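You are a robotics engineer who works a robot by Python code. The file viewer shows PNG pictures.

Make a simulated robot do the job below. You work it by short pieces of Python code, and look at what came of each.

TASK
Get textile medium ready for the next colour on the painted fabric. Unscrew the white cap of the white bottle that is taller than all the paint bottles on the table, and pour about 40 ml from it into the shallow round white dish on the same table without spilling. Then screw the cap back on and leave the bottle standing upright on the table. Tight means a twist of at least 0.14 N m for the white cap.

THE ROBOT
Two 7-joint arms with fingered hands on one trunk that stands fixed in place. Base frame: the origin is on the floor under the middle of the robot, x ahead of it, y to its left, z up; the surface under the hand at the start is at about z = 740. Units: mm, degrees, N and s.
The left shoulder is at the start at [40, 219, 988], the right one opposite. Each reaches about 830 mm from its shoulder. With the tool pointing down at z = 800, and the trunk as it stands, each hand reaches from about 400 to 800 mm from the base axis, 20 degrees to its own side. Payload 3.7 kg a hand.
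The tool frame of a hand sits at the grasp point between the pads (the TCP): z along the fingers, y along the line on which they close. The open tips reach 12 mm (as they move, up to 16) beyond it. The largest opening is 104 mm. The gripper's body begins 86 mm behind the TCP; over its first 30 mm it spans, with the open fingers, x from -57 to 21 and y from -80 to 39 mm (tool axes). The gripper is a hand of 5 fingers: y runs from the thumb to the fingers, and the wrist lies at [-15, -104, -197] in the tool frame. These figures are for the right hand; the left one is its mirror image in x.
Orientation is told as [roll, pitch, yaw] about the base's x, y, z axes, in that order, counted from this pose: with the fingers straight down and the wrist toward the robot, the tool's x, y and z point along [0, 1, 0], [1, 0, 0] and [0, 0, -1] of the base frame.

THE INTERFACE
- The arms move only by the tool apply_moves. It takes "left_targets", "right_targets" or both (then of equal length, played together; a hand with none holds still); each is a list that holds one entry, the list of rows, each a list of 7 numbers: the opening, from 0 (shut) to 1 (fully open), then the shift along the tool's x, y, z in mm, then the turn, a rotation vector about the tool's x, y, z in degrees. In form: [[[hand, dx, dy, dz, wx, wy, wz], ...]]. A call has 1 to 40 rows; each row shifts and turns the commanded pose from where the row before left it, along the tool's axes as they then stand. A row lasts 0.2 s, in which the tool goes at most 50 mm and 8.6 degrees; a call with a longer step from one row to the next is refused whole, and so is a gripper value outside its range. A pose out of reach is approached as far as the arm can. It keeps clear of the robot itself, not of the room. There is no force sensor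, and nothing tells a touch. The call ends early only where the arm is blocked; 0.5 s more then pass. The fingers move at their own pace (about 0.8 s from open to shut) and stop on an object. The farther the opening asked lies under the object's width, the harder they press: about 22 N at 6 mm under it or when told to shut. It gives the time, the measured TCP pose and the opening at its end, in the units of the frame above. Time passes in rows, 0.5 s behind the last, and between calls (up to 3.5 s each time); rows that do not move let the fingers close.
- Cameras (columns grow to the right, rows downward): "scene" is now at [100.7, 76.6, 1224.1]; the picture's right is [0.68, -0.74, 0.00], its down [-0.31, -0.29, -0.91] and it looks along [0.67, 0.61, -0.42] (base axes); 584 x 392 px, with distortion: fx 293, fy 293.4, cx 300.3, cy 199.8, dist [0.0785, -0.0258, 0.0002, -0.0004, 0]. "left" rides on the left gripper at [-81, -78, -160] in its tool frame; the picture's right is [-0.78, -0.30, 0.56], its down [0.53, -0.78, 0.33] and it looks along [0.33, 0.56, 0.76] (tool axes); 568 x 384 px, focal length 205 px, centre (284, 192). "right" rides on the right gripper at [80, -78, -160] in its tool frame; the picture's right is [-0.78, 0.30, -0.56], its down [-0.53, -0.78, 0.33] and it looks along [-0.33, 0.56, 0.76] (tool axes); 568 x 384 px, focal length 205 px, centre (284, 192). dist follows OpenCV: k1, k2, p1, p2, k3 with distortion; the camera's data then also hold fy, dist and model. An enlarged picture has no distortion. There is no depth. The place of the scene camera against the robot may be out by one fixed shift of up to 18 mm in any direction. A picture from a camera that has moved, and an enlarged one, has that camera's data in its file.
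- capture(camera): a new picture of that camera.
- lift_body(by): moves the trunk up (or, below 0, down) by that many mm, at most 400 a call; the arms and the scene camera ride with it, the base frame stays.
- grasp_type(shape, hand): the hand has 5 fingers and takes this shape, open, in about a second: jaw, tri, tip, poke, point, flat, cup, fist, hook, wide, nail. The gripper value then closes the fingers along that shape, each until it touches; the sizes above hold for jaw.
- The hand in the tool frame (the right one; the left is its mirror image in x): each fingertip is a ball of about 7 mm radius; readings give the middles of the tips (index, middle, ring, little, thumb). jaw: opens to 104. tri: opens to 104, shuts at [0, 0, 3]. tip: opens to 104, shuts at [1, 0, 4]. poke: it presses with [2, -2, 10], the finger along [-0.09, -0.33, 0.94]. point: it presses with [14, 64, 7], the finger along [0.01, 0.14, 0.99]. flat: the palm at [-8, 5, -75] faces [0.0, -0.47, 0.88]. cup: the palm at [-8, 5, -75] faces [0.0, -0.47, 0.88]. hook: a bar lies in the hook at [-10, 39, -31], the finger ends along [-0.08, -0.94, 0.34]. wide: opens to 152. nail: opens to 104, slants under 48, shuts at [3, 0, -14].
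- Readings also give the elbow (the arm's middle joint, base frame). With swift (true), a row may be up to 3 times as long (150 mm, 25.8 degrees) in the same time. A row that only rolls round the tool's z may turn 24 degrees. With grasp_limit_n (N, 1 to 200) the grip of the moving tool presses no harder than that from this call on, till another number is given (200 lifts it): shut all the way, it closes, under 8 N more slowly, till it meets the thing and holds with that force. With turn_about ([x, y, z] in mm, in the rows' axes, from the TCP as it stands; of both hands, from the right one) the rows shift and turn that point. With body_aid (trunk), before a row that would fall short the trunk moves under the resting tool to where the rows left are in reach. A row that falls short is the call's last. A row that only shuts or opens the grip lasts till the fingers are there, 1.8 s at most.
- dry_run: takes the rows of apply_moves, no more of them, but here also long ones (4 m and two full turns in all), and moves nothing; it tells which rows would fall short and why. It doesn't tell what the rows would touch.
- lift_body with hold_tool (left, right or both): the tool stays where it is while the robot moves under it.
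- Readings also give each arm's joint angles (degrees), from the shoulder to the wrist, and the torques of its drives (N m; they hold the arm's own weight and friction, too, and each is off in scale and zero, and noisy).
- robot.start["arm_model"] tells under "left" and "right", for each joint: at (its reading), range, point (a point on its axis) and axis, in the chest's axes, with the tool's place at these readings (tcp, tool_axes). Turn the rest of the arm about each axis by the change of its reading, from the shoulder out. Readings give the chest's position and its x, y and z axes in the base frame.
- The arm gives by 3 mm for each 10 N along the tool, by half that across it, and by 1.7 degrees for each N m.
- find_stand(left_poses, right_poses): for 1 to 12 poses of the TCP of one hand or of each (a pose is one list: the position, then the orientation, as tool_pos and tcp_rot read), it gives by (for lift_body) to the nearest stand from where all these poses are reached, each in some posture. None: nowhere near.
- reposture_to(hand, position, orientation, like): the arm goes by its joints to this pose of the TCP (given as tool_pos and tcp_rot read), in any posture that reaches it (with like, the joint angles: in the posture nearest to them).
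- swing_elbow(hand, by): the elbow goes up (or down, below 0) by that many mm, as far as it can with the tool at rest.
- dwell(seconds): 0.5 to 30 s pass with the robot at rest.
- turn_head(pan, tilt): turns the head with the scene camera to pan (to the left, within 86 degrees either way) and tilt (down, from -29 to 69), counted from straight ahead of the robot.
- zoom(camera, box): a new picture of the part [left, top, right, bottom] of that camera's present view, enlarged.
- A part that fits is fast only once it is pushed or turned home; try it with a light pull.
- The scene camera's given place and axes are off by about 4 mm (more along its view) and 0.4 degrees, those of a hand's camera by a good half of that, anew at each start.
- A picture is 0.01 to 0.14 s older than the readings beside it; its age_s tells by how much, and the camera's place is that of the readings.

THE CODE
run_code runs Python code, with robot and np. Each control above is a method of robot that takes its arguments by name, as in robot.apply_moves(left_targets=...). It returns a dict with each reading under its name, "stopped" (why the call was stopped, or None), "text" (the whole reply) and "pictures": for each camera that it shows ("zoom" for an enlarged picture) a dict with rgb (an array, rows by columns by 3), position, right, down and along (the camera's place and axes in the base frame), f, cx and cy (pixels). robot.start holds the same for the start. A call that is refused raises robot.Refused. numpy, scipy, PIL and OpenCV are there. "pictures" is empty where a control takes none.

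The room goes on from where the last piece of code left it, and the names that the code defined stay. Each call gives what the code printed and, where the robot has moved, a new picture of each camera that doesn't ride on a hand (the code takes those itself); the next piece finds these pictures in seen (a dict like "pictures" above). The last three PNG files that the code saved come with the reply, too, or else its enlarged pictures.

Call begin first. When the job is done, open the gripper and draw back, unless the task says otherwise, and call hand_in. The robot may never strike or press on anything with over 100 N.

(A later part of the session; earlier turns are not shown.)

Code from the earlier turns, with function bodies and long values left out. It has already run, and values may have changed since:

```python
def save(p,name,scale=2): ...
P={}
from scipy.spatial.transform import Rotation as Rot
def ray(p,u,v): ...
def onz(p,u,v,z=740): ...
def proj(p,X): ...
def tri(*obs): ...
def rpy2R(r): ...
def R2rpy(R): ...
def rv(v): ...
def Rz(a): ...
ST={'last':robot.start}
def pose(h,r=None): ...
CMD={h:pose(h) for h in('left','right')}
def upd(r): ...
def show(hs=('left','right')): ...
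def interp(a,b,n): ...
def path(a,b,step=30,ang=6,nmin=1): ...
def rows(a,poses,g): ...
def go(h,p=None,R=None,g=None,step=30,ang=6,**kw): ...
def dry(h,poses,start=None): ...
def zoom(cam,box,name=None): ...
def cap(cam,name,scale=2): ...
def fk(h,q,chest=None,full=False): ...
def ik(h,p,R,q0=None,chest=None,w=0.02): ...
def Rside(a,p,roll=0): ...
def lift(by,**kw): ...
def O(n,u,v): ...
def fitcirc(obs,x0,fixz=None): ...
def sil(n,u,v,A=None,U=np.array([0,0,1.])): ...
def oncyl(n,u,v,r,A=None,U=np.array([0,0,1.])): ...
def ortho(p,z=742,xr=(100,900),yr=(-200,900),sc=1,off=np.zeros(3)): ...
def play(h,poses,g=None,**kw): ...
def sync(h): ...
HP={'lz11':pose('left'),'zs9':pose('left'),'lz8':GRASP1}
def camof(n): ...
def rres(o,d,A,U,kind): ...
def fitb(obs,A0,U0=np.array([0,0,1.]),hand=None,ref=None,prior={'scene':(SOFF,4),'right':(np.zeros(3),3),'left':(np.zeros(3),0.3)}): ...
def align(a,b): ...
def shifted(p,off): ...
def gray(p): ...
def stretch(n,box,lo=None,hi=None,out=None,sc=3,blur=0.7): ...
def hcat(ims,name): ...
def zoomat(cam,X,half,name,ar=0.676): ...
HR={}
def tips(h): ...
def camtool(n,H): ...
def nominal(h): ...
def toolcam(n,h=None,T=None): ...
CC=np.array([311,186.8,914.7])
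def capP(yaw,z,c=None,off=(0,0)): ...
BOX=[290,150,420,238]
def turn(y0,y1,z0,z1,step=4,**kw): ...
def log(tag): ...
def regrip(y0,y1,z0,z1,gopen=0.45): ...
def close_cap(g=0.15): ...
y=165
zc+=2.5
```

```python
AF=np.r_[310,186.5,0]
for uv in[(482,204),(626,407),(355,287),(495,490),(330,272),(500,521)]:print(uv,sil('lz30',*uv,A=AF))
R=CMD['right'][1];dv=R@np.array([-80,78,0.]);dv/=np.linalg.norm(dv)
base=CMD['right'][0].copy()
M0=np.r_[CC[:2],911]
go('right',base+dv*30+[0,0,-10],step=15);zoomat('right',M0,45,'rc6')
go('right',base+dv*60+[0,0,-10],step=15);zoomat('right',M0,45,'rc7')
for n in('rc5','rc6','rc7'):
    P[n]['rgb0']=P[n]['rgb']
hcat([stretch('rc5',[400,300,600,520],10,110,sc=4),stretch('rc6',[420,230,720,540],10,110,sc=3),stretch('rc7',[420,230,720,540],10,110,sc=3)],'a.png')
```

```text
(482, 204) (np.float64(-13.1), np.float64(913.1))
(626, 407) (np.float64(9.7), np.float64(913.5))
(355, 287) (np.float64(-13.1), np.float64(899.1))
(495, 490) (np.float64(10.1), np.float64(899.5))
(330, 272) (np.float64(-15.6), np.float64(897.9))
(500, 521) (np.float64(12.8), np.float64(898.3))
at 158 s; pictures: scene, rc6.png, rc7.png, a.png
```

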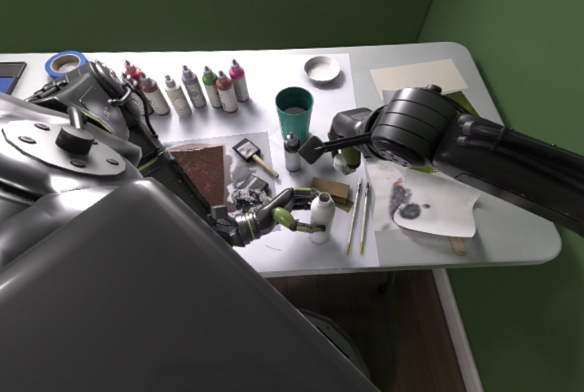

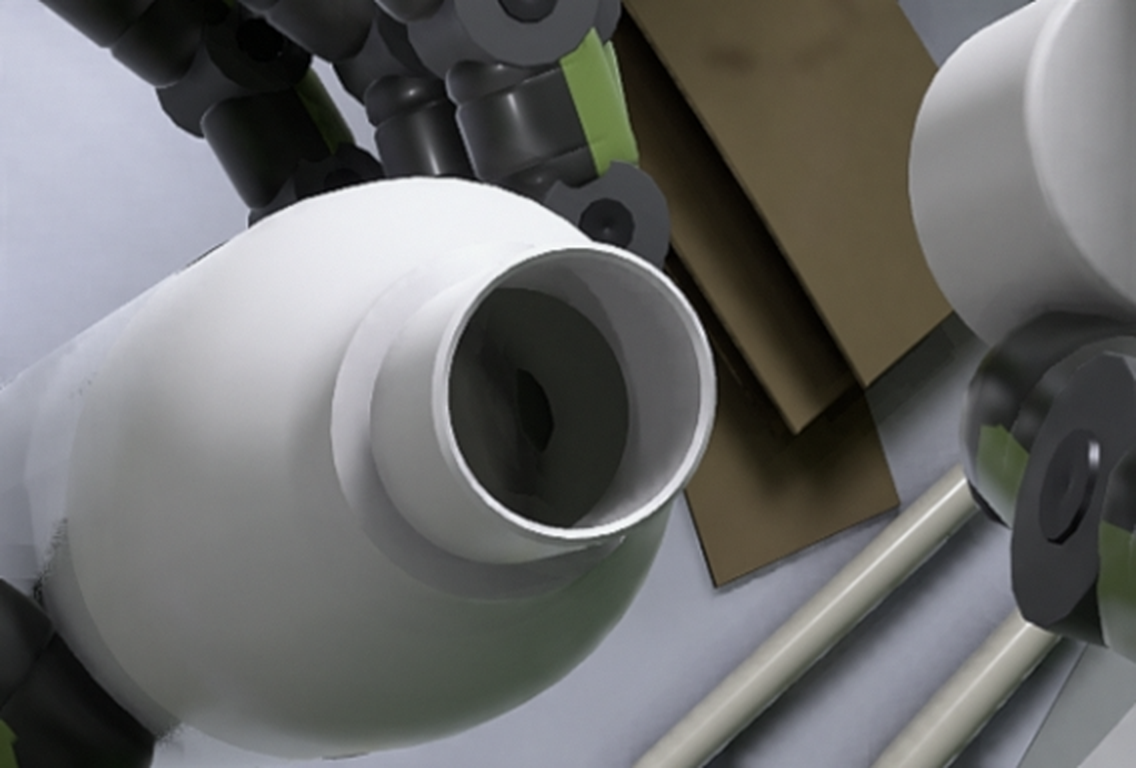

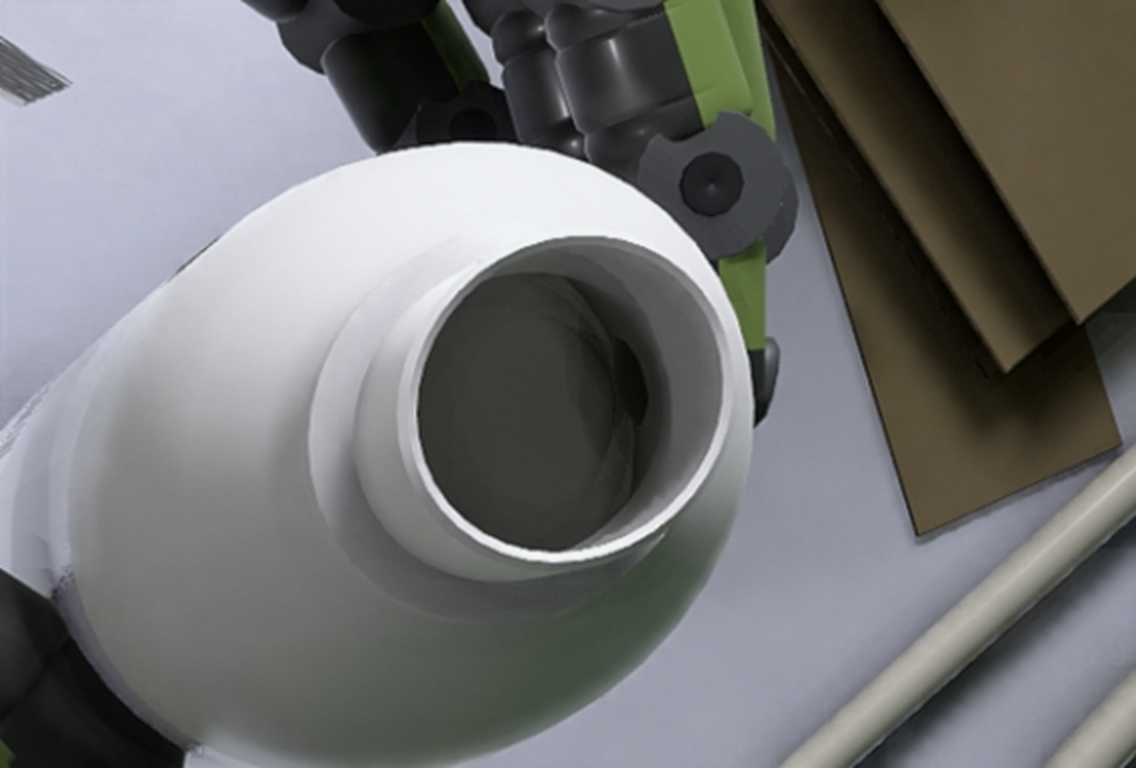

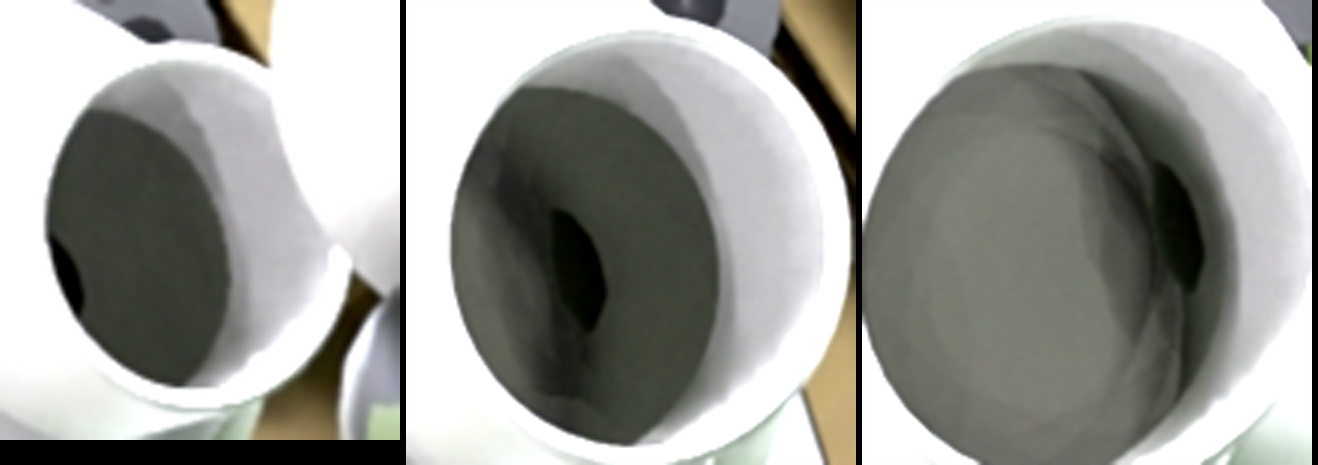

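```python
def farwall(n,u,v,r,A):
    o,d=ray(P[n],u/2,v/2);a=d[:2];b=(o-A)[:2]
    t=(-a@b+np.sqrt((a@b)**2-(a@a)*(b@b-r*r)))/(a@a);return (o+t*d)[2]
m6,_=fitcirc([('rc6',[(590,246),(680,290),(717,385),(680,495),(580,541),(480,495),(435,390),(475,285)])],[311,186,0,11],fixz=912)
m7,_=fitcirc([('rc7',[(590,234),(690,278),(729,385),(685,505),(560,562),(450,520),(401,415),(450,295)])],[311,186,0,11],fixz=912)
print(m6,m7)
for uv in[(553,430),(515,430),(505,400),(490,340),(520,500)]:print('rc6',uv,farwall('rc6',*uv,23.5,np.r_[m6[:2],0])-741.5)
for uv in[(647,410),(635,440),(600,315),(560,280),(630,490)]:print('rc7',uv,farwall('rc7',*uv,23.5,np.r_[m7[:2],0])-741.5)
# inner volume model
IH=np.array([1,4,131,137,143,148,151,156,171.]);IR=np.array([22,23.6,23.6,22.4,19.8,15.8,12.8,10.4,10.4])
hh=np.arange(1.25,171,0.5);rr_=np.interp(hh,IH,IR)
def vol_tilt(th,head=0):
    t=np.radians(th);zl=171*np.cos(t)-10.4*np.sin(t)+head
    x=np.clip((zl-hh*np.cos(t))/np.sin(t)/rr_,-1,1)
    return (rr_**2*(np.pi/2+np.arcsin(x)+x*np.sqrt(1-x*x))).sum()*0.5/1000
print('full',np.pi*(rr_**2).sum()*0.5/1000,'at 100',np.pi*(rr_[hh<100]**2).sum()*0.5/1000)
print([(t,round(vol_tilt(t))) for t in range(50,94,2)])
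```

```text
[311.63 186.21  -0.02  11.52] [310.99 186.     0.    11.07]
rc6 (553, 430) 104.09849683827701
rc6 (515, 430) 93.57309308018603
rc6 (505, 400) 92.74927321935411
rc6 (490, 340) 96.14600717350856
rc6 (520, 500) 94.7328756701279
rc7 (647, 410) 103.55719988830947
rc7 (635, 440) 99.29606909459233
rc7 (600, 315) 97.44730395999147
rc7 (560, 280) 93.18644567372928
rc7 (630, 490) 99.86525732342693
full 259.6445502866969 at 100 172.87651000085222
[(50, 254), (52, 252), (54, 251), (56, 249), (58, 247), (60, 245), (62, 242), (64, 239), (66, 236), (68, 231), (70, 226), (72, 220), (74, 212), (76, 202), (78, 188), (80, 169), (82, 148), (84, 125), (86, 101), (88, 79), (90, 57), (92, 37)]
at 158 s; pictures: none, as the robot has not moved
```

```python
np.set_printoptions(precision=1)
D=np.array([724.2,529.3]);MT=np.array([-71.5,1.5,-1.0])
def pourR(th,beta,psi):
    b=np.radians(beta);ax=np.array([-np.sin(b),np.cos(b),0])
    return Rot.from_rotvec(ax*np.radians(th)).as_matrix()@Rside(beta+psi,0)
def pourP(th,beta=-60,psi=20,back=7,low=773,zmin=812,dz=0):
    R=pourR(th,beta,psi);b=np.radians(beta);bh=np.array([np.cos(b),np.sin(b)]);t=np.radians(th)
    zm=max(zmin,low+171*np.cos(t)+24.6*np.sin(t))+dz
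    m=np.r_[D-bh*(back+11.5*np.cos(t)),zm]
    return m-R@MT,R
OBS=[('cup',487,423,57,872),('black',405,357,25,877),('pink',486,639,25,877),('brown',434,633,25,877),('green',421,674,25,877),('grey',385,722,25,877),('cream',328,720,25,877),('b6',282,770,25,877),('b7',245,795,25,877)]
def cyl_d(X,o):
    dr=max(0,np.hypot(X[0]-o[1],X[1]-o[2])-o[3]);dz=max(0,X[2]-o[4]);return np.hypot(dr,dz)
def clear(h,q,chest=None,bottle=True):
    p,R,pts,ax=fk(h,q,chest,True);S=[]
    for t in np.linspace(0,1,6):S.append(('fore',pts[3]*(1-t)+pts[5]*t,52))
    S+=[('wrist',pts[5]+ax[5]*25,50),('wrist',pts[5]-ax[5]*25,50),('flange',pts[6],48),('palm',p+R@[20,-25,-105],42),('fing',p+R@[25,35,-45],35),('cam',p+R@[-81,-78,-160],35)]
    if bottle:S+=[('bottle',p+R@[x,0,0],26) for x in(-50,0,40,85)]
    best=min((cyl_d(X,o)-r,n,o[0]) for n,X,r in S for o in OBS)
    return round(best[0]),best[1],best[2]
for cz in(1000,1050,1100):
  for beta,psi in[(-60,20),(-50,20),(-70,25)]:
    q=np.array([50,65,-40,60,40,-40,80.]);print('--',cz,beta,psi)
    for th,dz in[(0,130),(30,70),(55,20),(75,0),(82,0),(90,0)]:
        p,R=pourP(th,beta,psi,dz=dz);q,e1,e2=ik('left',p,R,q,chest=[2,2,cz]);pts=fk('left',q,[2,2,cz],True)[2]
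        print(th,p,q,round(e1,1),pts[3],pts[5],clear('left',q,[2,2,cz]))
```

```text
-- 1000 -60 20
0 [ 714.8  543.5 1002.5] [ 63.4  43.   -2.9  40.1  87.4 -38.6  30.1] 0.0 [258.6 435.  913.7] [496.5 590.2 987.6] (40, 'wrist', 'pink')
30 [697.5 573.3 940.7] [ 66.9  48.1 -13.6  37.4  75.9 -44.5  20.2] 0.0 [247.3 452.4 933.5] [ 485.6  609.2 1002.7] (59, 'wrist', 'pink')
55 [687.6 590.5 869. ] [ 65.   49.4 -22.9  39.7  63.4 -43.4  16.5] 0.0 [242.  455.1 927.2] [495.1 592.7 983.1] (45, 'flange', 'pink')
75 [683.9 596.9 821.1] [ 64.   48.5 -31.1  42.2  47.9 -42.5  19.4] 0.0 [245.1 450.  919.9] [513.9 560.1 961.8] (42, 'flange', 'pink')
82 [683.7 597.4 809.8] [ 64.2  47.7 -34.1  42.9  41.6 -43.1  21.1] 0.0 [248.7 446.3 918.6] [522.4 545.4 955.9] (36, 'fore', 'cup')
90 [684.  596.7 810.5] [ 65.8  46.7 -37.5  43.8  34.4 -45.5  22.6] 0.0 [254.9 441.7 921.9] [533.1 526.8 960.2] (30, 'fore', 'cup')
-- 1000 -50 20
0 [ 712.4  541.7 1002.5] [ 57.6  52.8 -24.9  56.5  72.7 -19.2  69.8] 0.0 [218.9 467.  909.1] [489.3 549.7 987.6] (60, 'wrist', 'pink')
30 [690.3 568.  940.7] [ 60.9  58.4 -33.2  57.   64.5 -32.3  59.1] 0.0 [203.4 483.7 929.5] [ 475.3  566.5 1002.6] (73, 'flange', 'pink')
55 [677.5 583.3 869. ] [ 62.6  58.1 -41.2  56.5  51.1 -39.4  53.9] 0.0 [207.4 481.7 931.2] [487.6 551.9 983. ] (53, 'flange', 'pink')
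75 [672.8 588.9 821.1] [ 65.   54.6 -48.3  54.4  37.9 -45.5  51.2] 0.0 [225.1 469.1 929.5] [511.8 523.1 961.8] (32, 'wrist', 'cup')
82 [672.5 589.3 809.8] [ 66.3  52.7 -50.9  53.1  33.4 -48.   49.9] 0.0 [234.3 462.1 929.6] [522.7 510.1 955.9] (23, 'wrist', 'cup')
90 [672.9 588.7 810.5] [ 69.1  50.3 -53.9  51.5  29.  -52.   47.2] 0.0 [246.9 453.  934.5] [536.4 493.7 960.2] (25, 'wrist', 'cup')
-- 1000 -70 25
0 [ 717.5  544.9 1002.5] [ 73.8  40.8   1.8  23.2  88.9 -47.3  14.6] 0.1 [277.6 427.  952.7] [504.1 610.4 987.6] (37, 'wrist', 'pink')
30 [705.7 577.3 940.7] [ 84.4  42.8  -7.5   7.8  80.  -48.4  -9.9] 1.4 [277.1 433.  996.9] [494.5 630.2 994.9] (45, 'wrist', 'pink')
55 [698.9 596.  869. ] [ 76.4  43.3 -14.1  16.1  72.9 -43.7 -16.8] 0.0 [274.  433.3 964.1] [501.1 619.2 970.7] (25, 'wrist', 'pink')
75 [696.4 602.9 821. ] [ 66.9  44.4 -21.3  29.4  61.5 -37.9 -11.1] 0.0 [262.4 435.9 926.3] [512.3 588.3 947.3] (11, 'wrist', 'pink')
82 [696.2 603.4 809.7] [ 64.9  44.6 -24.4  33.   55.4 -36.3  -7.6] 0.0 [259.4 436.  918.5] [517.5 574.  941. ] (12, 'wrist', 'pink')
90 [696.5 602.7 810.5] [ 64.1  44.9 -27.8  37.4  46.5 -36.6  -2.2] 0.0 [257.6 436.6 915.3] [524.1 555.9 945.1] (29, 'fore', 'cup')
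-- 1050 -60 20
0 [ 714.8  543.5 1002.5] [ 58.6  40.3   3.4  37.8  90.5 -38.4  20.8] 0.0 [258.1 425.3 941.7] [496.4 590.3 987.6] (39, 'wrist', 'pink')
30 [697.5 573.3 940.7] [ 61.   45.9  -7.8  36.   77.8 -42.   13.6] 0.0 [246.1 445.2 959.4] [ 485.6  609.2 1002.7] (57, 'wrist', 'pink')
55 [687.6 590.5 869. ] [ 59.5  46.8 -17.4  37.1  64.2 -39.3  11. ] 0.0 [242.3 446.5 954.3] [495.1 592.7 983.1] (45, 'flange', 'pink')
75 [683.9 596.9 821.1] [ 58.9  45.5 -25.8  38.6  46.7 -37.3  15.9] 0.0 [246.8 439.3 947.5] [513.9 560.1 961.8] (41, 'wrist', 'pink')
82 [683.7 597.4 809.8] [ 59.2  44.6 -28.9  39.   39.3 -37.6  18.7] 0.0 [250.7 435.  946.1] [522.4 545.4 955.9] (42, 'fore', 'cup')
90 [684.  596.7 810.5] [ 60.5  43.7 -32.2  40.3  30.9 -40.1  21.7] 0.0 [256.1 430.7 948.3] [533.1 526.9 960.2] (38, 'fore', 'cup')
-- 1050 -50 20
0 [ 712.4  541.7 1002.5] [ 50.8  49.7 -18.9  55.   80.2 -16.2  57.5] 0.0 [216.6 456.9 931.9] [489.3 549.7 987.6] (56, 'wrist', 'pink')
30 [690.3 568.  940.7] [ 53.   56.  -27.4  56.   64.4 -28.   55.6] 0.0 [200.3 477.  952.9] [ 475.3  566.5 1002.6] (73, 'flange', 'pink')
55 [677.5 583.3 869. ] [ 54.9  55.4 -35.3  54.7  48.3 -34.8  52.9] 0.0 [206.1 473.9 954.5] [487.6 551.9 983. ] (53, 'flange', 'pink')
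75 [672.8 588.9 821.1] [ 57.9  51.6 -42.4  51.7  33.4 -40.8  51.5] 0.0 [225.4 459.5 952.4] [511.8 523.1 961.8] (32, 'wrist', 'cup')
82 [672.5 589.3 809.8] [ 59.4  49.7 -45.   50.   28.5 -43.3  50.6] 0.0 [235.  451.9 952.5] [522.7 510.1 955.9] (23, 'wrist', 'cup')
90 [672.9 588.7 810.5] [ 62.2  47.5 -48.1  48.5  23.7 -47.5  48.5] 0.0 [247.3 443.1 957.1] [536.4 493.7 960.2] (24, 'wrist', 'cup')
-- 1050 -70 25
0 [ 717.5  544.9 1002.5] [ 71.   39.4   7.3  18.2  91.7 -47.5   4.7] 0.1 [278.5 422.6 989.7] [504.  610.4 987.7] (36, 'wrist', 'pink')
30 [705.7 577.3 940.7] [ 78.2  42.2  -2.2   7.6  82.6 -46.4 -15.9] 2.5 [ 276.5  431.7 1021.4] [493.2 627.9 995.2] (44, 'wrist', 'pink')
55 [698.9 596.  869. ] [ 75.4  41.2  -8.4   7.6  76.5 -39.7 -29.1] 1.4 [ 279.8  425.8 1008.7] [499.6 616.6 970.5] (22, 'wrist', 'pink')
75 [696.4 602.9 821. ] [ 65.1  41.  -16.2  21.6  65.4 -33.  -22.2] 0.0 [270.3 423.4 965.5] [512.3 588.3 947.3] (7, 'wrist', 'pink')
82 [696.2 603.4 809.7] [ 62.5  41.2 -19.7  26.1  58.6 -30.8 -16.9] 0.0 [266.1 423.1 954.7] [517.5 574.  941. ] (9, 'wrist', 'pink')
90 [696.5 602.7 810.5] [ 60.6  41.7 -23.4  32.   47.3 -30.8  -8. ] 0.0 [261.6 424.5 947.5] [524.1 555.9 945.1] (27, 'wrist', 'pink')
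-- 1100 -60 20
0 [ 714.8  543.5 1002.5] [ 56.8  37.2  10.4  32.   93.5 -39.6   8.6] 0.0 [262.  413.8 979.3] [496.4 590.3 987.7] (39, 'wrist', 'pink')
30 [697.5 573.3 940.7] [ 58.   42.7  -1.3  30.8  80.  -40.2   3.3] 0.0 [250.3 434.  993.4] [ 485.6  609.2 1002.7] (55, 'wrist', 'pink')
55 [687.6 590.5 869. ] [ 57.   43.  -11.4  30.7  66.4 -35.3   0.9] 0.0 [249.  432.9 988.7] [495.1 592.7 983.1] (42, 'wrist', 'pink')
75 [683.9 596.9 821.1] [ 56.7  41.2 -20.3  31.   47.3 -31.1   8. ] 0.0 [255.2 423.  982.2] [513.9 560.1 961.8] (38, 'wrist', 'pink')
82 [683.7 597.4 809.8] [ 57.   40.2 -23.5  31.1  38.6 -30.7  12.5] 0.0 [259.3 417.8 980.7] [522.4 545.4 955.9] (45, 'wrist', 'pink')
90 [684.  596.7 810.5] [ 57.6  39.4 -26.9  33.   27.9 -33.1  18.4] 0.0 [263.1 413.7 981.1] [533.1 526.9 960.2] (41, 'wrist', 'cup')
-- 1100 -50 20
0 [ 712.4  541.7 1002.5] [ 45.3  41.6  -4.   51.2  86.5 -19.1  36.8] 0.0 [225.  428.8 946.9] [489.3 549.7 987.7] (53, 'wrist', 'pink')
30 [690.3 568.  940.7] [ 45.3  48.6 -12.7  53.   62.7 -27.7  44.1] 0.0 [206.8 454.4 964.3] [ 475.3  566.6 1002.6] (71, 'wrist', 'pink')
55 [677.5 583.3 869. ] [ 46.9  48.4 -20.5  50.7  43.5 -32.5  44.4] 0.0 [212.2 451.7 966.4] [487.6 551.9 983. ] (53, 'flange', 'pink')
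75 [672.8 588.9 821.1] [ 50.4  44.8 -27.7  46.4  25.9 -36.8  45.4] 0.0 [231.5 436.2 966.2] [511.8 523.1 961.8] (34, 'wrist', 'cup')
82 [672.5 589.3 809.8] [ 52.2  43.  -30.5  44.3  19.9 -38.7  45.5] 0.0 [241.1 428.1 967.4] [522.7 510.1 955.9] (24, 'wrist', 'cup')
90 [672.9 588.7 810.5] [ 55.   41.2 -33.7  42.7  14.1 -42.5  44.8] 0.0 [252.6 419.9 972.7] [536.4 493.7 960.2] (25, 'wrist', 'cup')
-- 1100 -70 25
0 [ 717.5  544.9 1002.5] [ 71.6  38.5  12.8   8.1  94.6 -47.7  -8.4] 2.1 [ 280.8  420.3 1041. ] [501.6 606.4 988.8] (38, 'wrist', 'pink')
30 [705.7 577.3 940.7] [ 72.2  41.1   2.9   7.5  85.4 -44.  -22. ] 5.7 [ 274.9  428.5 1046.3] [490.1 621.8 996.4] (45, 'wrist', 'pink')
55 [698.9 596.  869. ] [ 69.4  39.8  -3.4   7.5  80.  -35.9 -35.4] 6.1 [ 277.6  421.5 1033.1] [495.3 608.3 971. ] (22, 'wrist', 'pink')
75 [696.4 602.9 821. ] [ 67.4  37.2  -9.5   7.5  74.3 -26.9 -42.6] 3.8 [ 284.6  408.2 1020.6] [508.8 582.7 946.9] (5, 'wrist', 'pink')
82 [696.2 603.4 809.7] [ 67.1  36.  -12.8   7.5  71.2 -23.5 -42.8] 2.1 [ 288.1  402.2 1017.4] [515.5 571.2 940.7] (7, 'wrist', 'pink')
90 [696.5 602.7 810.5] [ 70.1  34.3 -16.9   4.   66.6 -20.4 -43.5] 2.0 [ 297.9  393.1 1027.9] [526.1 558.3 945.6] (21, 'wrist', 'pink')
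at 158 s; pictures: none, as the robot has not moved
```

```python
go('right',CMD['right'][0]+[10,-20,70],step=20)
go('right',[500,70,1200],rpy2R([0,0,55]),step=30);show(['right'])
BOXN=[270,150,390,231]
zoom('left',BOXN,'ln0');LF=CMD['left']
go('left',CMD['left'][0]+[0,0,12],step=4);go('left',CMD['left'][0]+[0,0,25],step=8);show(['left']);print(ST['last']['left_fingertips'])
zoom('left',BOXN,'ln1');zoom('left',[215,200,340,300],'lw2')
```

```text
t 161.8 stopped None chest [2.1, 1.6, 1217.7]
right [ 499.5   72.6 1201.5] [-0.5, 0.0, 55.6] w 23.0 err [-0.5  2.6  1.5] [-0.3 -0.4  0.6] 
   q [99.8, 12.7, -69.1, 81.6, 86.2, -78.4, 15.2] elbow [349.2, -272.0, 1280.0] 
   tau [14.05, 0.77, 7.3, -0.13, -0.21, 0.65, -0.07]
t 164.1 stopped None chest [2.2, 1.9, 1217.7]
left [311.1 182.8 877.6] [-90.2, -0.2, 24.9] w 39.1 err [ 0.3 -0.2  0.6] [-0.1 -0.3 -0.1] 
   q [37.7, 64.7, -118.8, 110.8, 84.5, 71.8, 51.4] elbow [121.8, 498.4, 1090.1] 
   tau [6.56, 5.54, 3.82, 3.8, -1.14, 1.39, 0.03]
[[-5.8, 26.9, 4.1], [11.4, 26.9, 3.5], [28.4, 28.4, 1.2], [42.0, 25.9, -12.8], [0.3, -28.0, 2.2]]
at 164 s; pictures: scene, ln0.png, ln1.png, lw2.png
```

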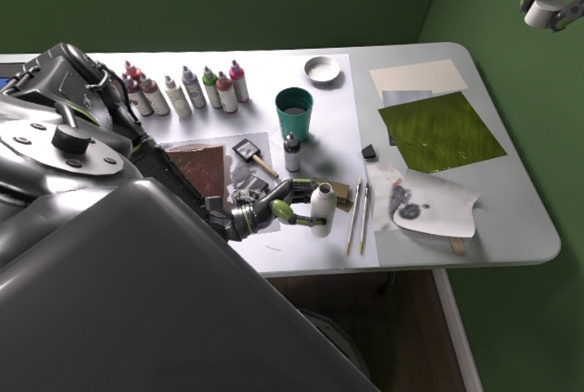

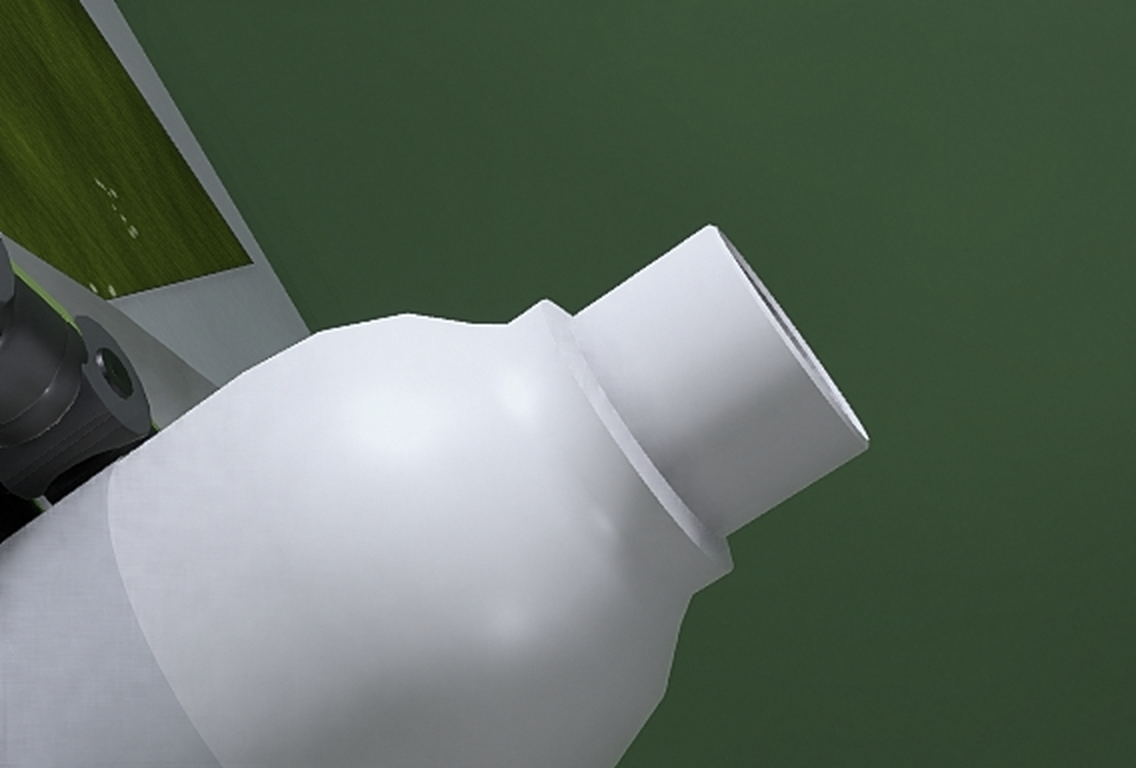

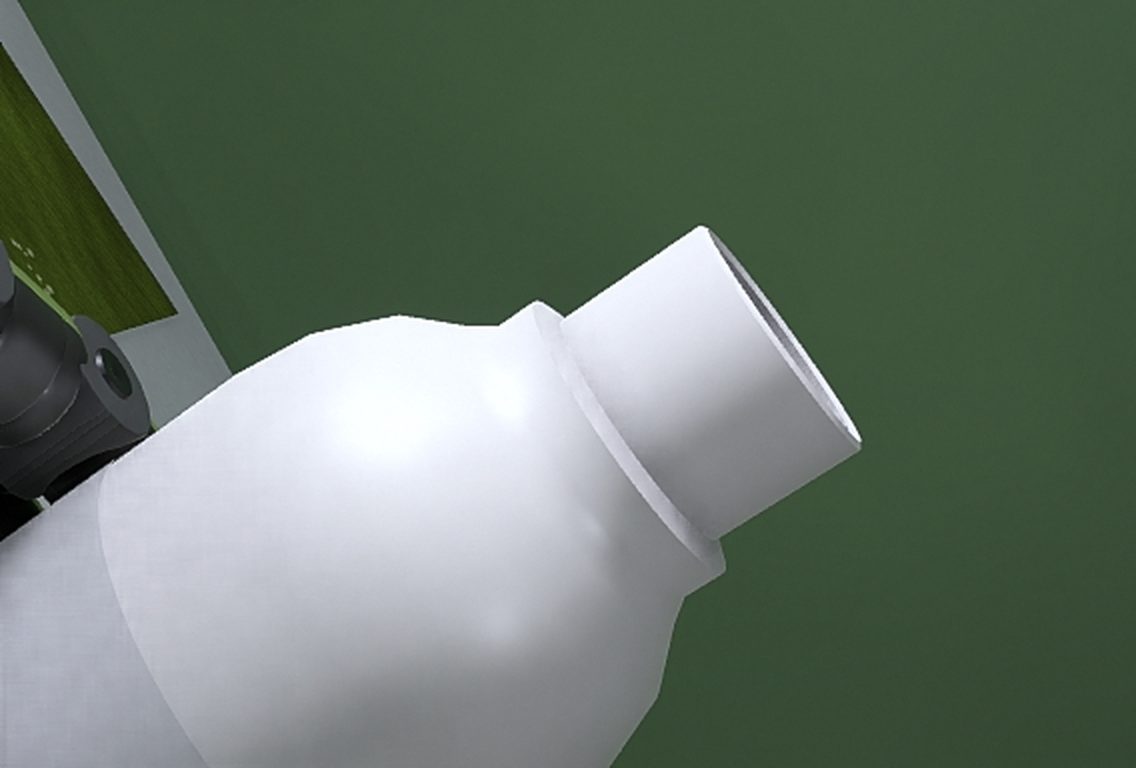

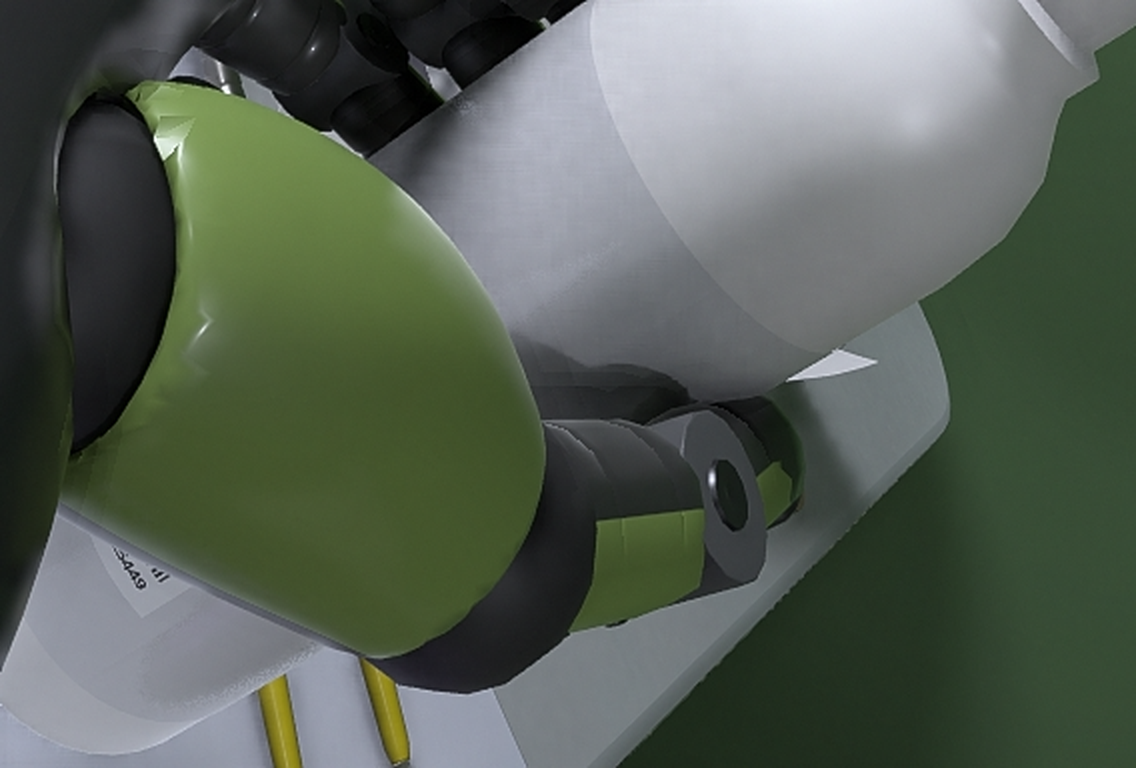

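```python
def chain(h,wp,step=20,ang=4):
    ps=[];a=CMD[h]
    for p,R in wp:
        b=(np.array(p,float),R);ps+=path(a,b,step,ang);a=b
    return ps
def check(h,ps,k=3,chest=None,bottle=True):
    q=None
    for p,R in ps[::k]+[ps[-1]]:
        q,e1,e2=ik(h,p,R,q,chest);pts=fk(h,q,chest,True)[2];print(p,q,round(e1,1),pts[3],clear(h,q,chest,bottle))
wpC=[([285,250,935],Rside(-75,0)),([280,400,1030],Rside(-70,0)),([500,500,1080],Rside(-45,0))]
ps=chain('left',wpC);check('left',ps);t=dry('left',ps);print(t)
```

```text
[305.6 196.4 888.6] [  39.5   68.9 -119.9  111.9   80.8   69.6   55.2] 0.0 [ 117.2  508.9 1111.2] (75, 'fing', 'black')
[290.2 236.6 923.4] [  44.1   81.1 -120.5  113.8   67.3   64.    68.9] 0.0 [  80.7  529.9 1163.7] (58, 'fing', 'black')
[283.9 283.3 956.1] [  45.9   91.6 -117.9  113.8   58.    62.6   81.5] 0.0 [  41.8  536.8 1205.6] (59, 'fing', 'black')
[282.2 333.3 987.8] [  46.1  100.3 -113.9  112.3   52.5   63.6   92.7] 0.0 [   8.5  534.6 1239.5] (77, 'bottle', 'black')
[ 280.6  383.3 1019.4] [  45.5  107.1 -109.3  108.8   48.6   66.1  103.6] 0.0 [ -16.   528.  1266.3] (91, 'bottle', 'black')
[ 313.8  415.4 1037.7] [  47.2  107.9 -104.7  106.1   51.3   62.3  108.8] 0.0 [ -19.5  527.  1268.6] (87, 'bottle', 'black')
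[ 364.6  438.5 1049.2] [  50.1  105.6 -100.2  103.8   56.8   54.6  110.2] 0.0 [ -11.1  530.  1258.3] (83, 'bottle', 'black')
[ 415.4  461.5 1060.8] [ 53.3 102.2 -96.2 100.5  62.3  46.5 110. ] 0.0 [   2.6  533.5 1245.3] (81, 'bottle', 'cup')
[ 466.2  484.6 1072.3] [ 56.5  97.8 -92.7  96.2  68.2  38.5 108. ] 0.0 [  22.3  536.2 1230.4] (90, 'bottle', 'cup')
[ 500.  500. 1080.] [ 58.7  94.2 -90.6  92.6  72.7  33.4 105.5] 0.0 [  39.   537.1 1220. ] (99, 'bottle', 'cup')
every row is in reach
left fingertips at the last pose, as now bent (base frame): [[521.0, 516.0, 1087.0], [521.0, 516.0, 1070.0], [520.0, 519.0, 1053.0], [509.0, 526.0, 1039.0], [482.0, 478.0, 1081.0]]
at 164 s; pictures: scene
```

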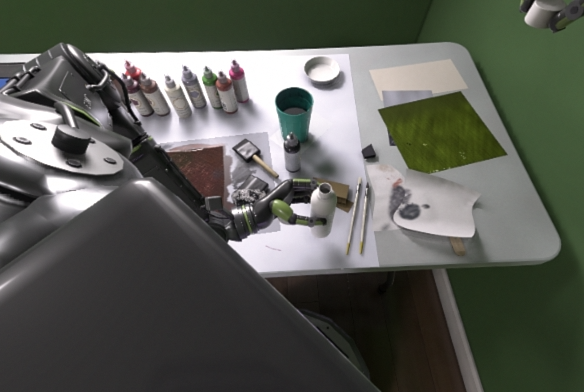

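```python
play('left',ps);show(['left'])
r=lift(-145,hold_tool='left');show();print({k:v for k,v in r.items() if k not in robot.start})
upd(robot.turn_head(pan=40,tilt=35))
zoom('left',BOXN,'ln2')
```

```text
t 170.0 stopped None chest [2.7, 3.1, 1218.4]
left [ 500.3  500.8 1081.8] [-90.5, -0.2, 44.9] w 38.5 err [0.3 0.8 1.8] [-0.2 -0.5 -0.1] 
   q [60.1, 94.5, -91.7, 93.3, 73.0, 33.5, 105.0] elbow [34.9, 538.7, 1220.1] 
   tau [7.66, 7.65, 8.2, -0.01, 0.18, 1.51, -0.1]
t 172.8 stopped None chest [1.2, 2.6, 1074.0]
left [ 499.9  501.3 1082. ] [-90.0, -0.1, 44.8] w 38.5 err [-0.1  1.3  2. ] [ 0.1 -0.1 -0.2] 
   q [59.8, 103.4, -67.8, 100.2, 44.7, 13.5, 139.7] elbow [-2.0, 528.8, 1110.7] 
   tau [6.89, 6.87, 8.73, -1.17, 0.26, 1.16, -0.08]
right [ 499.1   72.2 1055.9] [-0.1, 0.0, 55.6] w 22.8 err [0. 0. 0.] [0. 0. 0.] 
   q [100.1, 13.2, -70.2, 81.7, 87.1, -77.3, 15.2] elbow [348.4, -276.5, 1139.3] 
   tau [13.44, 0.66, 7.16, -0.15, -0.23, 0.79, -0.06]
{}
at 174 s; pictures: scene, ln2.png
```

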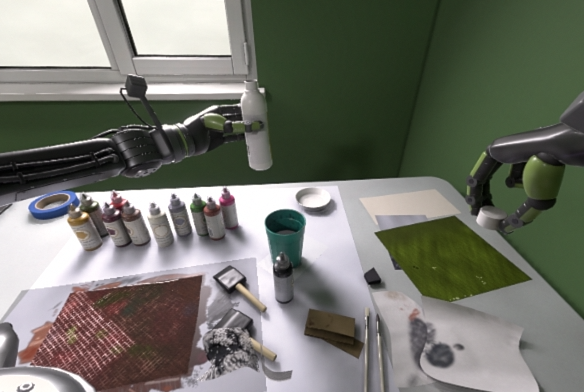

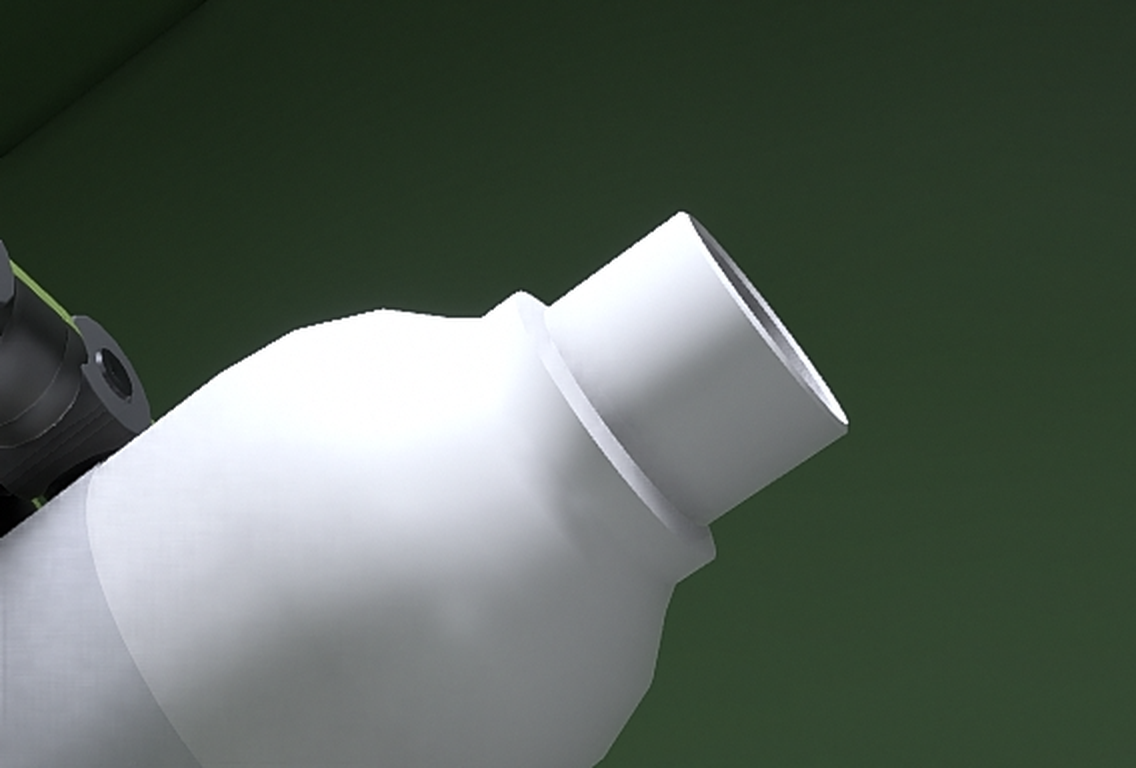

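```python
BETA,PSI=-57,15
def PP(th,dz=0,**k): return pourP(th,BETA,PSI,dz=dz,**k)
wp=[PP(0,150),PP(30,80),PP(55,25),PP(70,5),PP(80),PP(90)]
ps=chain('left',wp,20,4);print(len(ps));check('left',ps,k=2);print(dry('left',ps[:40]))
# alternative: yaw first to get the wrist bent the other way
print('alt');ps2=chain('left',[([520,520,1070],Rside(-15,0)),([640,570,1040],Rside(-25,0)),PP(30,80),PP(55,25),PP(80),PP(90)],25,5);check('left',ps2,k=3);print(len(ps2),dry('left',ps2[:40]))
```

```text
37
[ 517.8  503.6 1075.2] [ 57.9  99.7 -65.8  96.4  42.2  13.1 141.3] 0.0 [  15.2  535.6 1100. ] (96, 'bottle', 'cup')
[ 553.5  510.8 1065.6] [ 56.2  92.5 -62.   89.   30.4  11.9 150.5] 0.0 [  49.4  537.5 1079.8] (95, 'bottle', 'cup')
[ 589.1  517.9 1056. ] [ 63.6  85.1 -67.1  80.7  16.4  12.2 161.6] 0.0 [  84.9  534.3 1060.9] (103, 'bottle', 'cup')
[ 624.8  525.1 1046.5] [ 69.3  78.  -71.8  71.   10.3  14.2 165.9] 0.0 [ 122.4  526.1 1050. ] (85, 'wrist', 'brown')
[ 660.4  532.3 1036.9] [ 72.9  70.3 -74.7  59.4   7.3  17.6 167.7] 0.0 [ 162.3  511.8 1042.3] (73, 'wrist', 'brown')
[ 696.   539.4 1027.3] [ 75.9  61.  -76.8  44.1   5.2  23.2 168.6] 0.0 [ 207.5  487.9 1036.8] (63, 'wrist', 'pink')
[ 711.5  546.6 1013.5] [ 78.6  55.4 -80.4  32.9   1.7  28.  169.8] 0.0 [ 234.   469.7 1038.3] (59, 'wrist', 'pink')
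[706.8 553.8 995.6] [ 81.4  56.1 -87.4  32.3  -1.   28.2 170. ] 0.0 [ 232.6  471.8 1045.9] (61, 'wrist', 'pink')
[702.2 561.1 977.7] [ 84.3  56.4 -94.6  32.   -3.4  28.  170. ] 0.0 [ 232.1  472.9 1053.2] (65, 'wrist', 'pink')
[697.5 568.3 959.8] [  87.1   56.4 -101.8   31.9   -5.9   27.4  170. ] 0.0 [ 232.5  473.1 1060.2] (68, 'wrist', 'pink')
[693.6 574.3 939.8] [  89.2   56.  -108.2   32.    -8.5   26.2  170. ] 0.0 [ 234.2  472.  1065. ] (68, 'wrist', 'pink')
[690.5 579.  917.9] [  90.6   55.1 -114.2   32.3  -10.7   24.4  170. ] 0.0 [ 237.5  469.5 1068. ] (65, 'wrist', 'pink')
[687.4 583.8 896. ] [  92.2   53.8 -121.4   32.5  -11.9   22.3  170. ] 0.0 [ 242.5  465.6 1071.3] (61, 'wrist', 'pink')
[684.3 588.5 874.1] [  93.6   51.8 -129.6   32.6  -11.7   19.9  170. ] 0.0 [ 249.5  459.7 1074.3] (56, 'wrist', 'pink')
[682.6 591.2 854. ] [  95.7   48.6 -141.4   33.    -8.4   17.   170. ] 0.0 [ 260.6  449.5 1080.1] (52, 'wrist', 'pink')
[680.9 593.8 833.9] [  93.6   45.8 -145.    30.3  -10.1   16.3  170. ] 1.7 [ 271.   439.2 1072.2] (44, 'wrist', 'pink')
[680.4 594.6 820.1] [  89.9   42.7 -145.    24.2  -13.4   18.6  170. ] 4.8 [ 281.8  426.5 1057. ] (41, 'wrist', 'pink')
[680.2 594.9 812.3] [  80.6   34.9 -145.     4.   -14.    29.   170. ] 8.4 [ 301.2  392.  1014.2] (51, 'wrist', 'pink')
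[680.4 594.5 810.6] [  80.8   34.  -145.     4.   -20.3   28.7  170. ] 9.0 [ 304.4  387.4 1014.8] (59, 'wrist', 'pink')
[680.4 594.5 810.6] [  80.8   34.  -145.     4.   -20.3   28.7  170. ] 9.0 [ 304.4  387.4 1014.8] (59, 'wrist', 'pink')
left hand would fall short: row 31, 32, 33, 34 (row 31: joint 3, 7 at its end (1 is at the shoulder); short by 5.0 mm and 2.0 degrees; another posture of the arm reaches the last pose; with body_aid the robot looks for a place from which the rows are in reach)
left fingertips at the last pose, as now bent (base frame): [[707.0, 603.0, 817.0], [698.0, 617.0, 817.0], [689.0, 632.0, 821.0], [675.0, 642.0, 831.0], [660.0, 578.0, 803.0]]
alt
[ 502.9  502.9 1078.6] [ 78.5 102.5 -82.9 102.7  54.4   5.7 126.9] 0.0 [  -6.8  533.8 1086.5] (98, 'bottle', 'cup')
[ 511.4  511.4 1074.3] [ 118.8  103.4 -116.   110.2    8.1  -17.7  165.9] 0.0 [  -3.9  532.6 1039.6] (96, 'bottle', 'cup')
[ 520.  520. 1070.] [ 138.8  102.  -135.4  114.9    0.7  -38.7  170. ] 0.0 [  17.2  533.  1025.6] (96, 'bottle', 'cup')
[ 580.  545. 1055.] [ 144.    91.  -145.    97.7    8.7  -23.   170. ] 8.8 [  57.5  537.2 1069.2] (111, 'bottle', 'cup')
[ 640.  570. 1040.] [ 50.4  74.5 -47.2  75.   -0.7  -8.7 170. ] 0.1 [ 126.   521.5 1021.4] (85, 'wrist', 'brown')
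[ 663.6  570.8 1001.8] [ 80.5  71.5 -87.1  61.1  -1.2   5.  170. ] 0.0 [ 159.1  514.3 1055.4] (70, 'wrist', 'brown')
[687.3 571.6 963.5] [  89.7   61.3 -105.    41.7   -4.2   20.3  170. ] 0.0 [ 210.4  488.7 1067.9] (69, 'wrist', 'pink')
[691.5 577.4 925.2] [  90.1   55.4 -112.1   32.2  -10.1   25.1  170. ] 0.0 [ 236.3  470.5 1067. ] (66, 'wrist', 'pink')
[686.1 585.7 886.9] [  92.8   53.  -124.7   32.6  -12.    21.3  170. ] 0.0 [ 245.1  463.4 1072.6] (59, 'wrist', 'pink')
[682.6 591.1 849.7] [  96.2   47.4 -145.    33.    -7.4   16.3  170. ] 0.3 [ 264.7  445.4 1082. ] (52, 'wrist', 'pink')
[680.1 595.1 813.2] [  80.4   35.4 -145.     4.   -10.9   29.3  170. ] 8.0 [ 299.6  394.2 1013.8] (47, 'wrist', 'pink')
[680.4 594.5 810.6] [  80.8   34.  -145.     4.   -20.3   28.7  170. ] 9.0 [ 304.4  387.4 1014.8] (59, 'wrist', 'pink')
33 left hand would fall short: row 19, 20, 22, 24, 26, 28, 29, 30, 31 (row 19: joint 1 at its end (1 is at the shoulder); short by 7.0 mm and 2.0 degrees; another posture of the arm reaches the last pose; with body_aid the robot looks for a place from which the rows are in reach)
left fingertips at the last pose, as now bent (base frame): [[707.0, 603.0, 817.0], [698.0, 618.0, 817.0], [689.0, 632.0, 821.0], [675.0, 642.0, 832.0], [660.0, 579.0, 803.0]]
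at 174 s; pictures: scene
```

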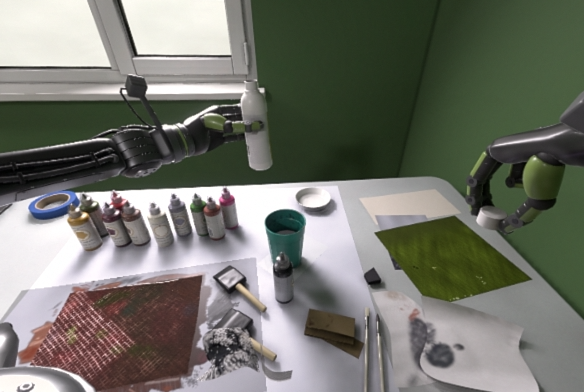

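```python
qn=np.array(ST['last']['left_joint angles'])
p0,R0_,pts,ax=fk('left',qn,full=True);print('j6 axis',ax[5]*100,p0,CMD['left'][0])
def jpath(qa,qb,n):
    off=CMD['left'][0]-fk('left',qa)[0];dR=CMD['left'][1]@fk('left',qa)[1].T
    out=[]
    for i in range(1,n+1):
        p,R=fk('left',qa+(qb-qa)*i/n);U,_,Vt=np.linalg.svd(dR@R);out.append((p+off,U@Vt))
    return out
tilt=lambda R:np.degrees(np.arccos(-R[2,0]))
for tgt,q0 in[((np.array([600,540,1080.]),Rside(-35,0)),[58,60,-20,80,75,-30,70]),((np.array([560,500,1060.]),Rside(-25,0)),[50,65,-20,90,55,-35,100]),(PP(0,150),[58,42,0,40,90,-35,25])]:
    qt,e1,e2=ik('left',*tgt,q0=q0);js=jpath(qn,qt,14)
    print(qt,round(e1,1),[round(tilt(R)) for p,R in js],np.array([p for p,R in js[::3]]).tolist().__repr__()[:0],min(p[2] for p,R in js))
    a=js[-1];ps=list(js)
    for b in[PP(0,150),PP(30,80),PP(55,25),PP(80),PP(90)]:ps+=path(a,b,40,8);a=b
    print(len(ps),dry('left',ps)[:250])
```

```text
j6 axis [ -9.1 -64.1 -76.2] [ 499.2  497.1 1081.7] [ 500.  500. 1080.]
[ 22.8  67.6   0.8  82.7  80.3 -21.2  75.4] 0.0 [2, 4, 6, 7, 7, 8, 8, 7, 6, 5, 4, 3, 1, 0]  1078.2701888452334
32 left hand would fall short: row 29, 30, 31, 32 (row 29: joint 3, 7 at its end (1 is at the shoulder); short by 14.0 mm and 6.0 degrees; another posture of the arm reaches the last pose; with body_aid the robot looks for a place from which the rows ar
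[ 145.8   95.8 -145.   105.9    4.9  -24.2  170. ] 4.4 [1, 3, 4, 5, 6, 6, 6, 7, 6, 6, 6, 5, 4, 2]  1033.8051040740875
33 left hand would fall short: row 19, 27, 28, 29, 30, 31 (row 19: joint 1 at its end (1 is at the shoulder); short by 20.0 mm and 2.0 degrees; another posture of the arm reaches the last pose; with body_aid the robot looks for a place from which the ro
[ 61.   40.5   2.5  33.2  94.3 -40.9  15.6] 0.0 [6, 11, 14, 16, 16, 16, 14, 13, 10, 8, 6, 4, 2, 0]  1020.7687724410649
29 every row is in reach
left fingertips at the last pose, as now bent (base frame): [[707.0, 603.0, 817.0], [698.0, 618.0, 817.0], [689.0, 632.0, 821.0], [675.0, 642.0, 831.0], [660.0, 578.0, 803.0]]
at 174 s; pictures: scene
```

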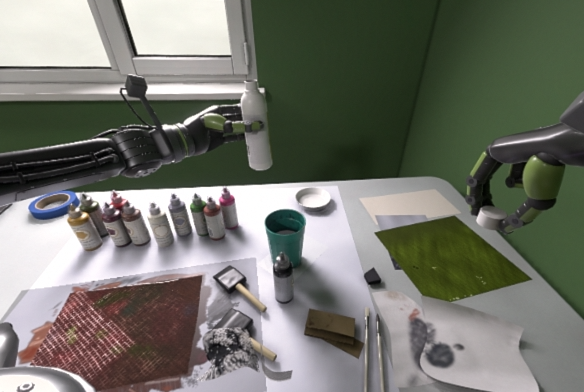

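```python
js=jpath(qn,qt,20)
print([clear('left',qn+(qt-qn)*i/6) for i in range(7)])
a=js[-1];ps=list(js)
for b in[PP(30,80),PP(55,25),PP(80),PP(90)]:ps+=path(a,b,40,8);a=b
t=dry('left',ps);print(len(ps),t[:200])
if t.startswith('every'):
    play('left',js);show(['left']);print(ST['last']['left_fingertips'])
    zoom('left',BOXN,'ln3');cap('left','l10')
```

```text
[(100, 'bottle', 'cup'), (176, 'bottle', 'pink'), (202, 'wrist', 'brown'), (199, 'fore', 'brown'), (170, 'fore', 'brown'), (130, 'fore', 'brown'), (57, 'wrist', 'pink')]
34 every row is in reach
left fingertips at the last pose, as now bent (base frame): [[707.0, 603.0, 817.0], [698.0, 618.0, 816.0], [689.0, 632.0, 821.0], [675.0, 642.0, 831.0], [660.0, 578.0, 803.0]]
t 179.2 stopped None chest [2.9, 2.4, 1071.5]
left [ 714.4  545.7 1023.6] [-90.1, 0.1, 48.2] w 38.7 err [-0.3 -0.2  2.8] [-0.  -0.2 -0.1] 
   q [63.8, 49.8, -31.3, 35.0, 129.3, -31.2, 11.6] elbow [235.7, 457.6, 996.1] 
   tau [18.08, 6.34, 4.91, 4.99, 0.69, 0.41, -0.09]
[[-5.8, 26.9, 4.1], [11.3, 26.9, 4.5], [28.4, 27.3, -0.1], [42.7, 23.5, -12.2], [-0.3, -28.5, 3.3]]
at 179 s; pictures: scene, ln3.png, l10.png
```

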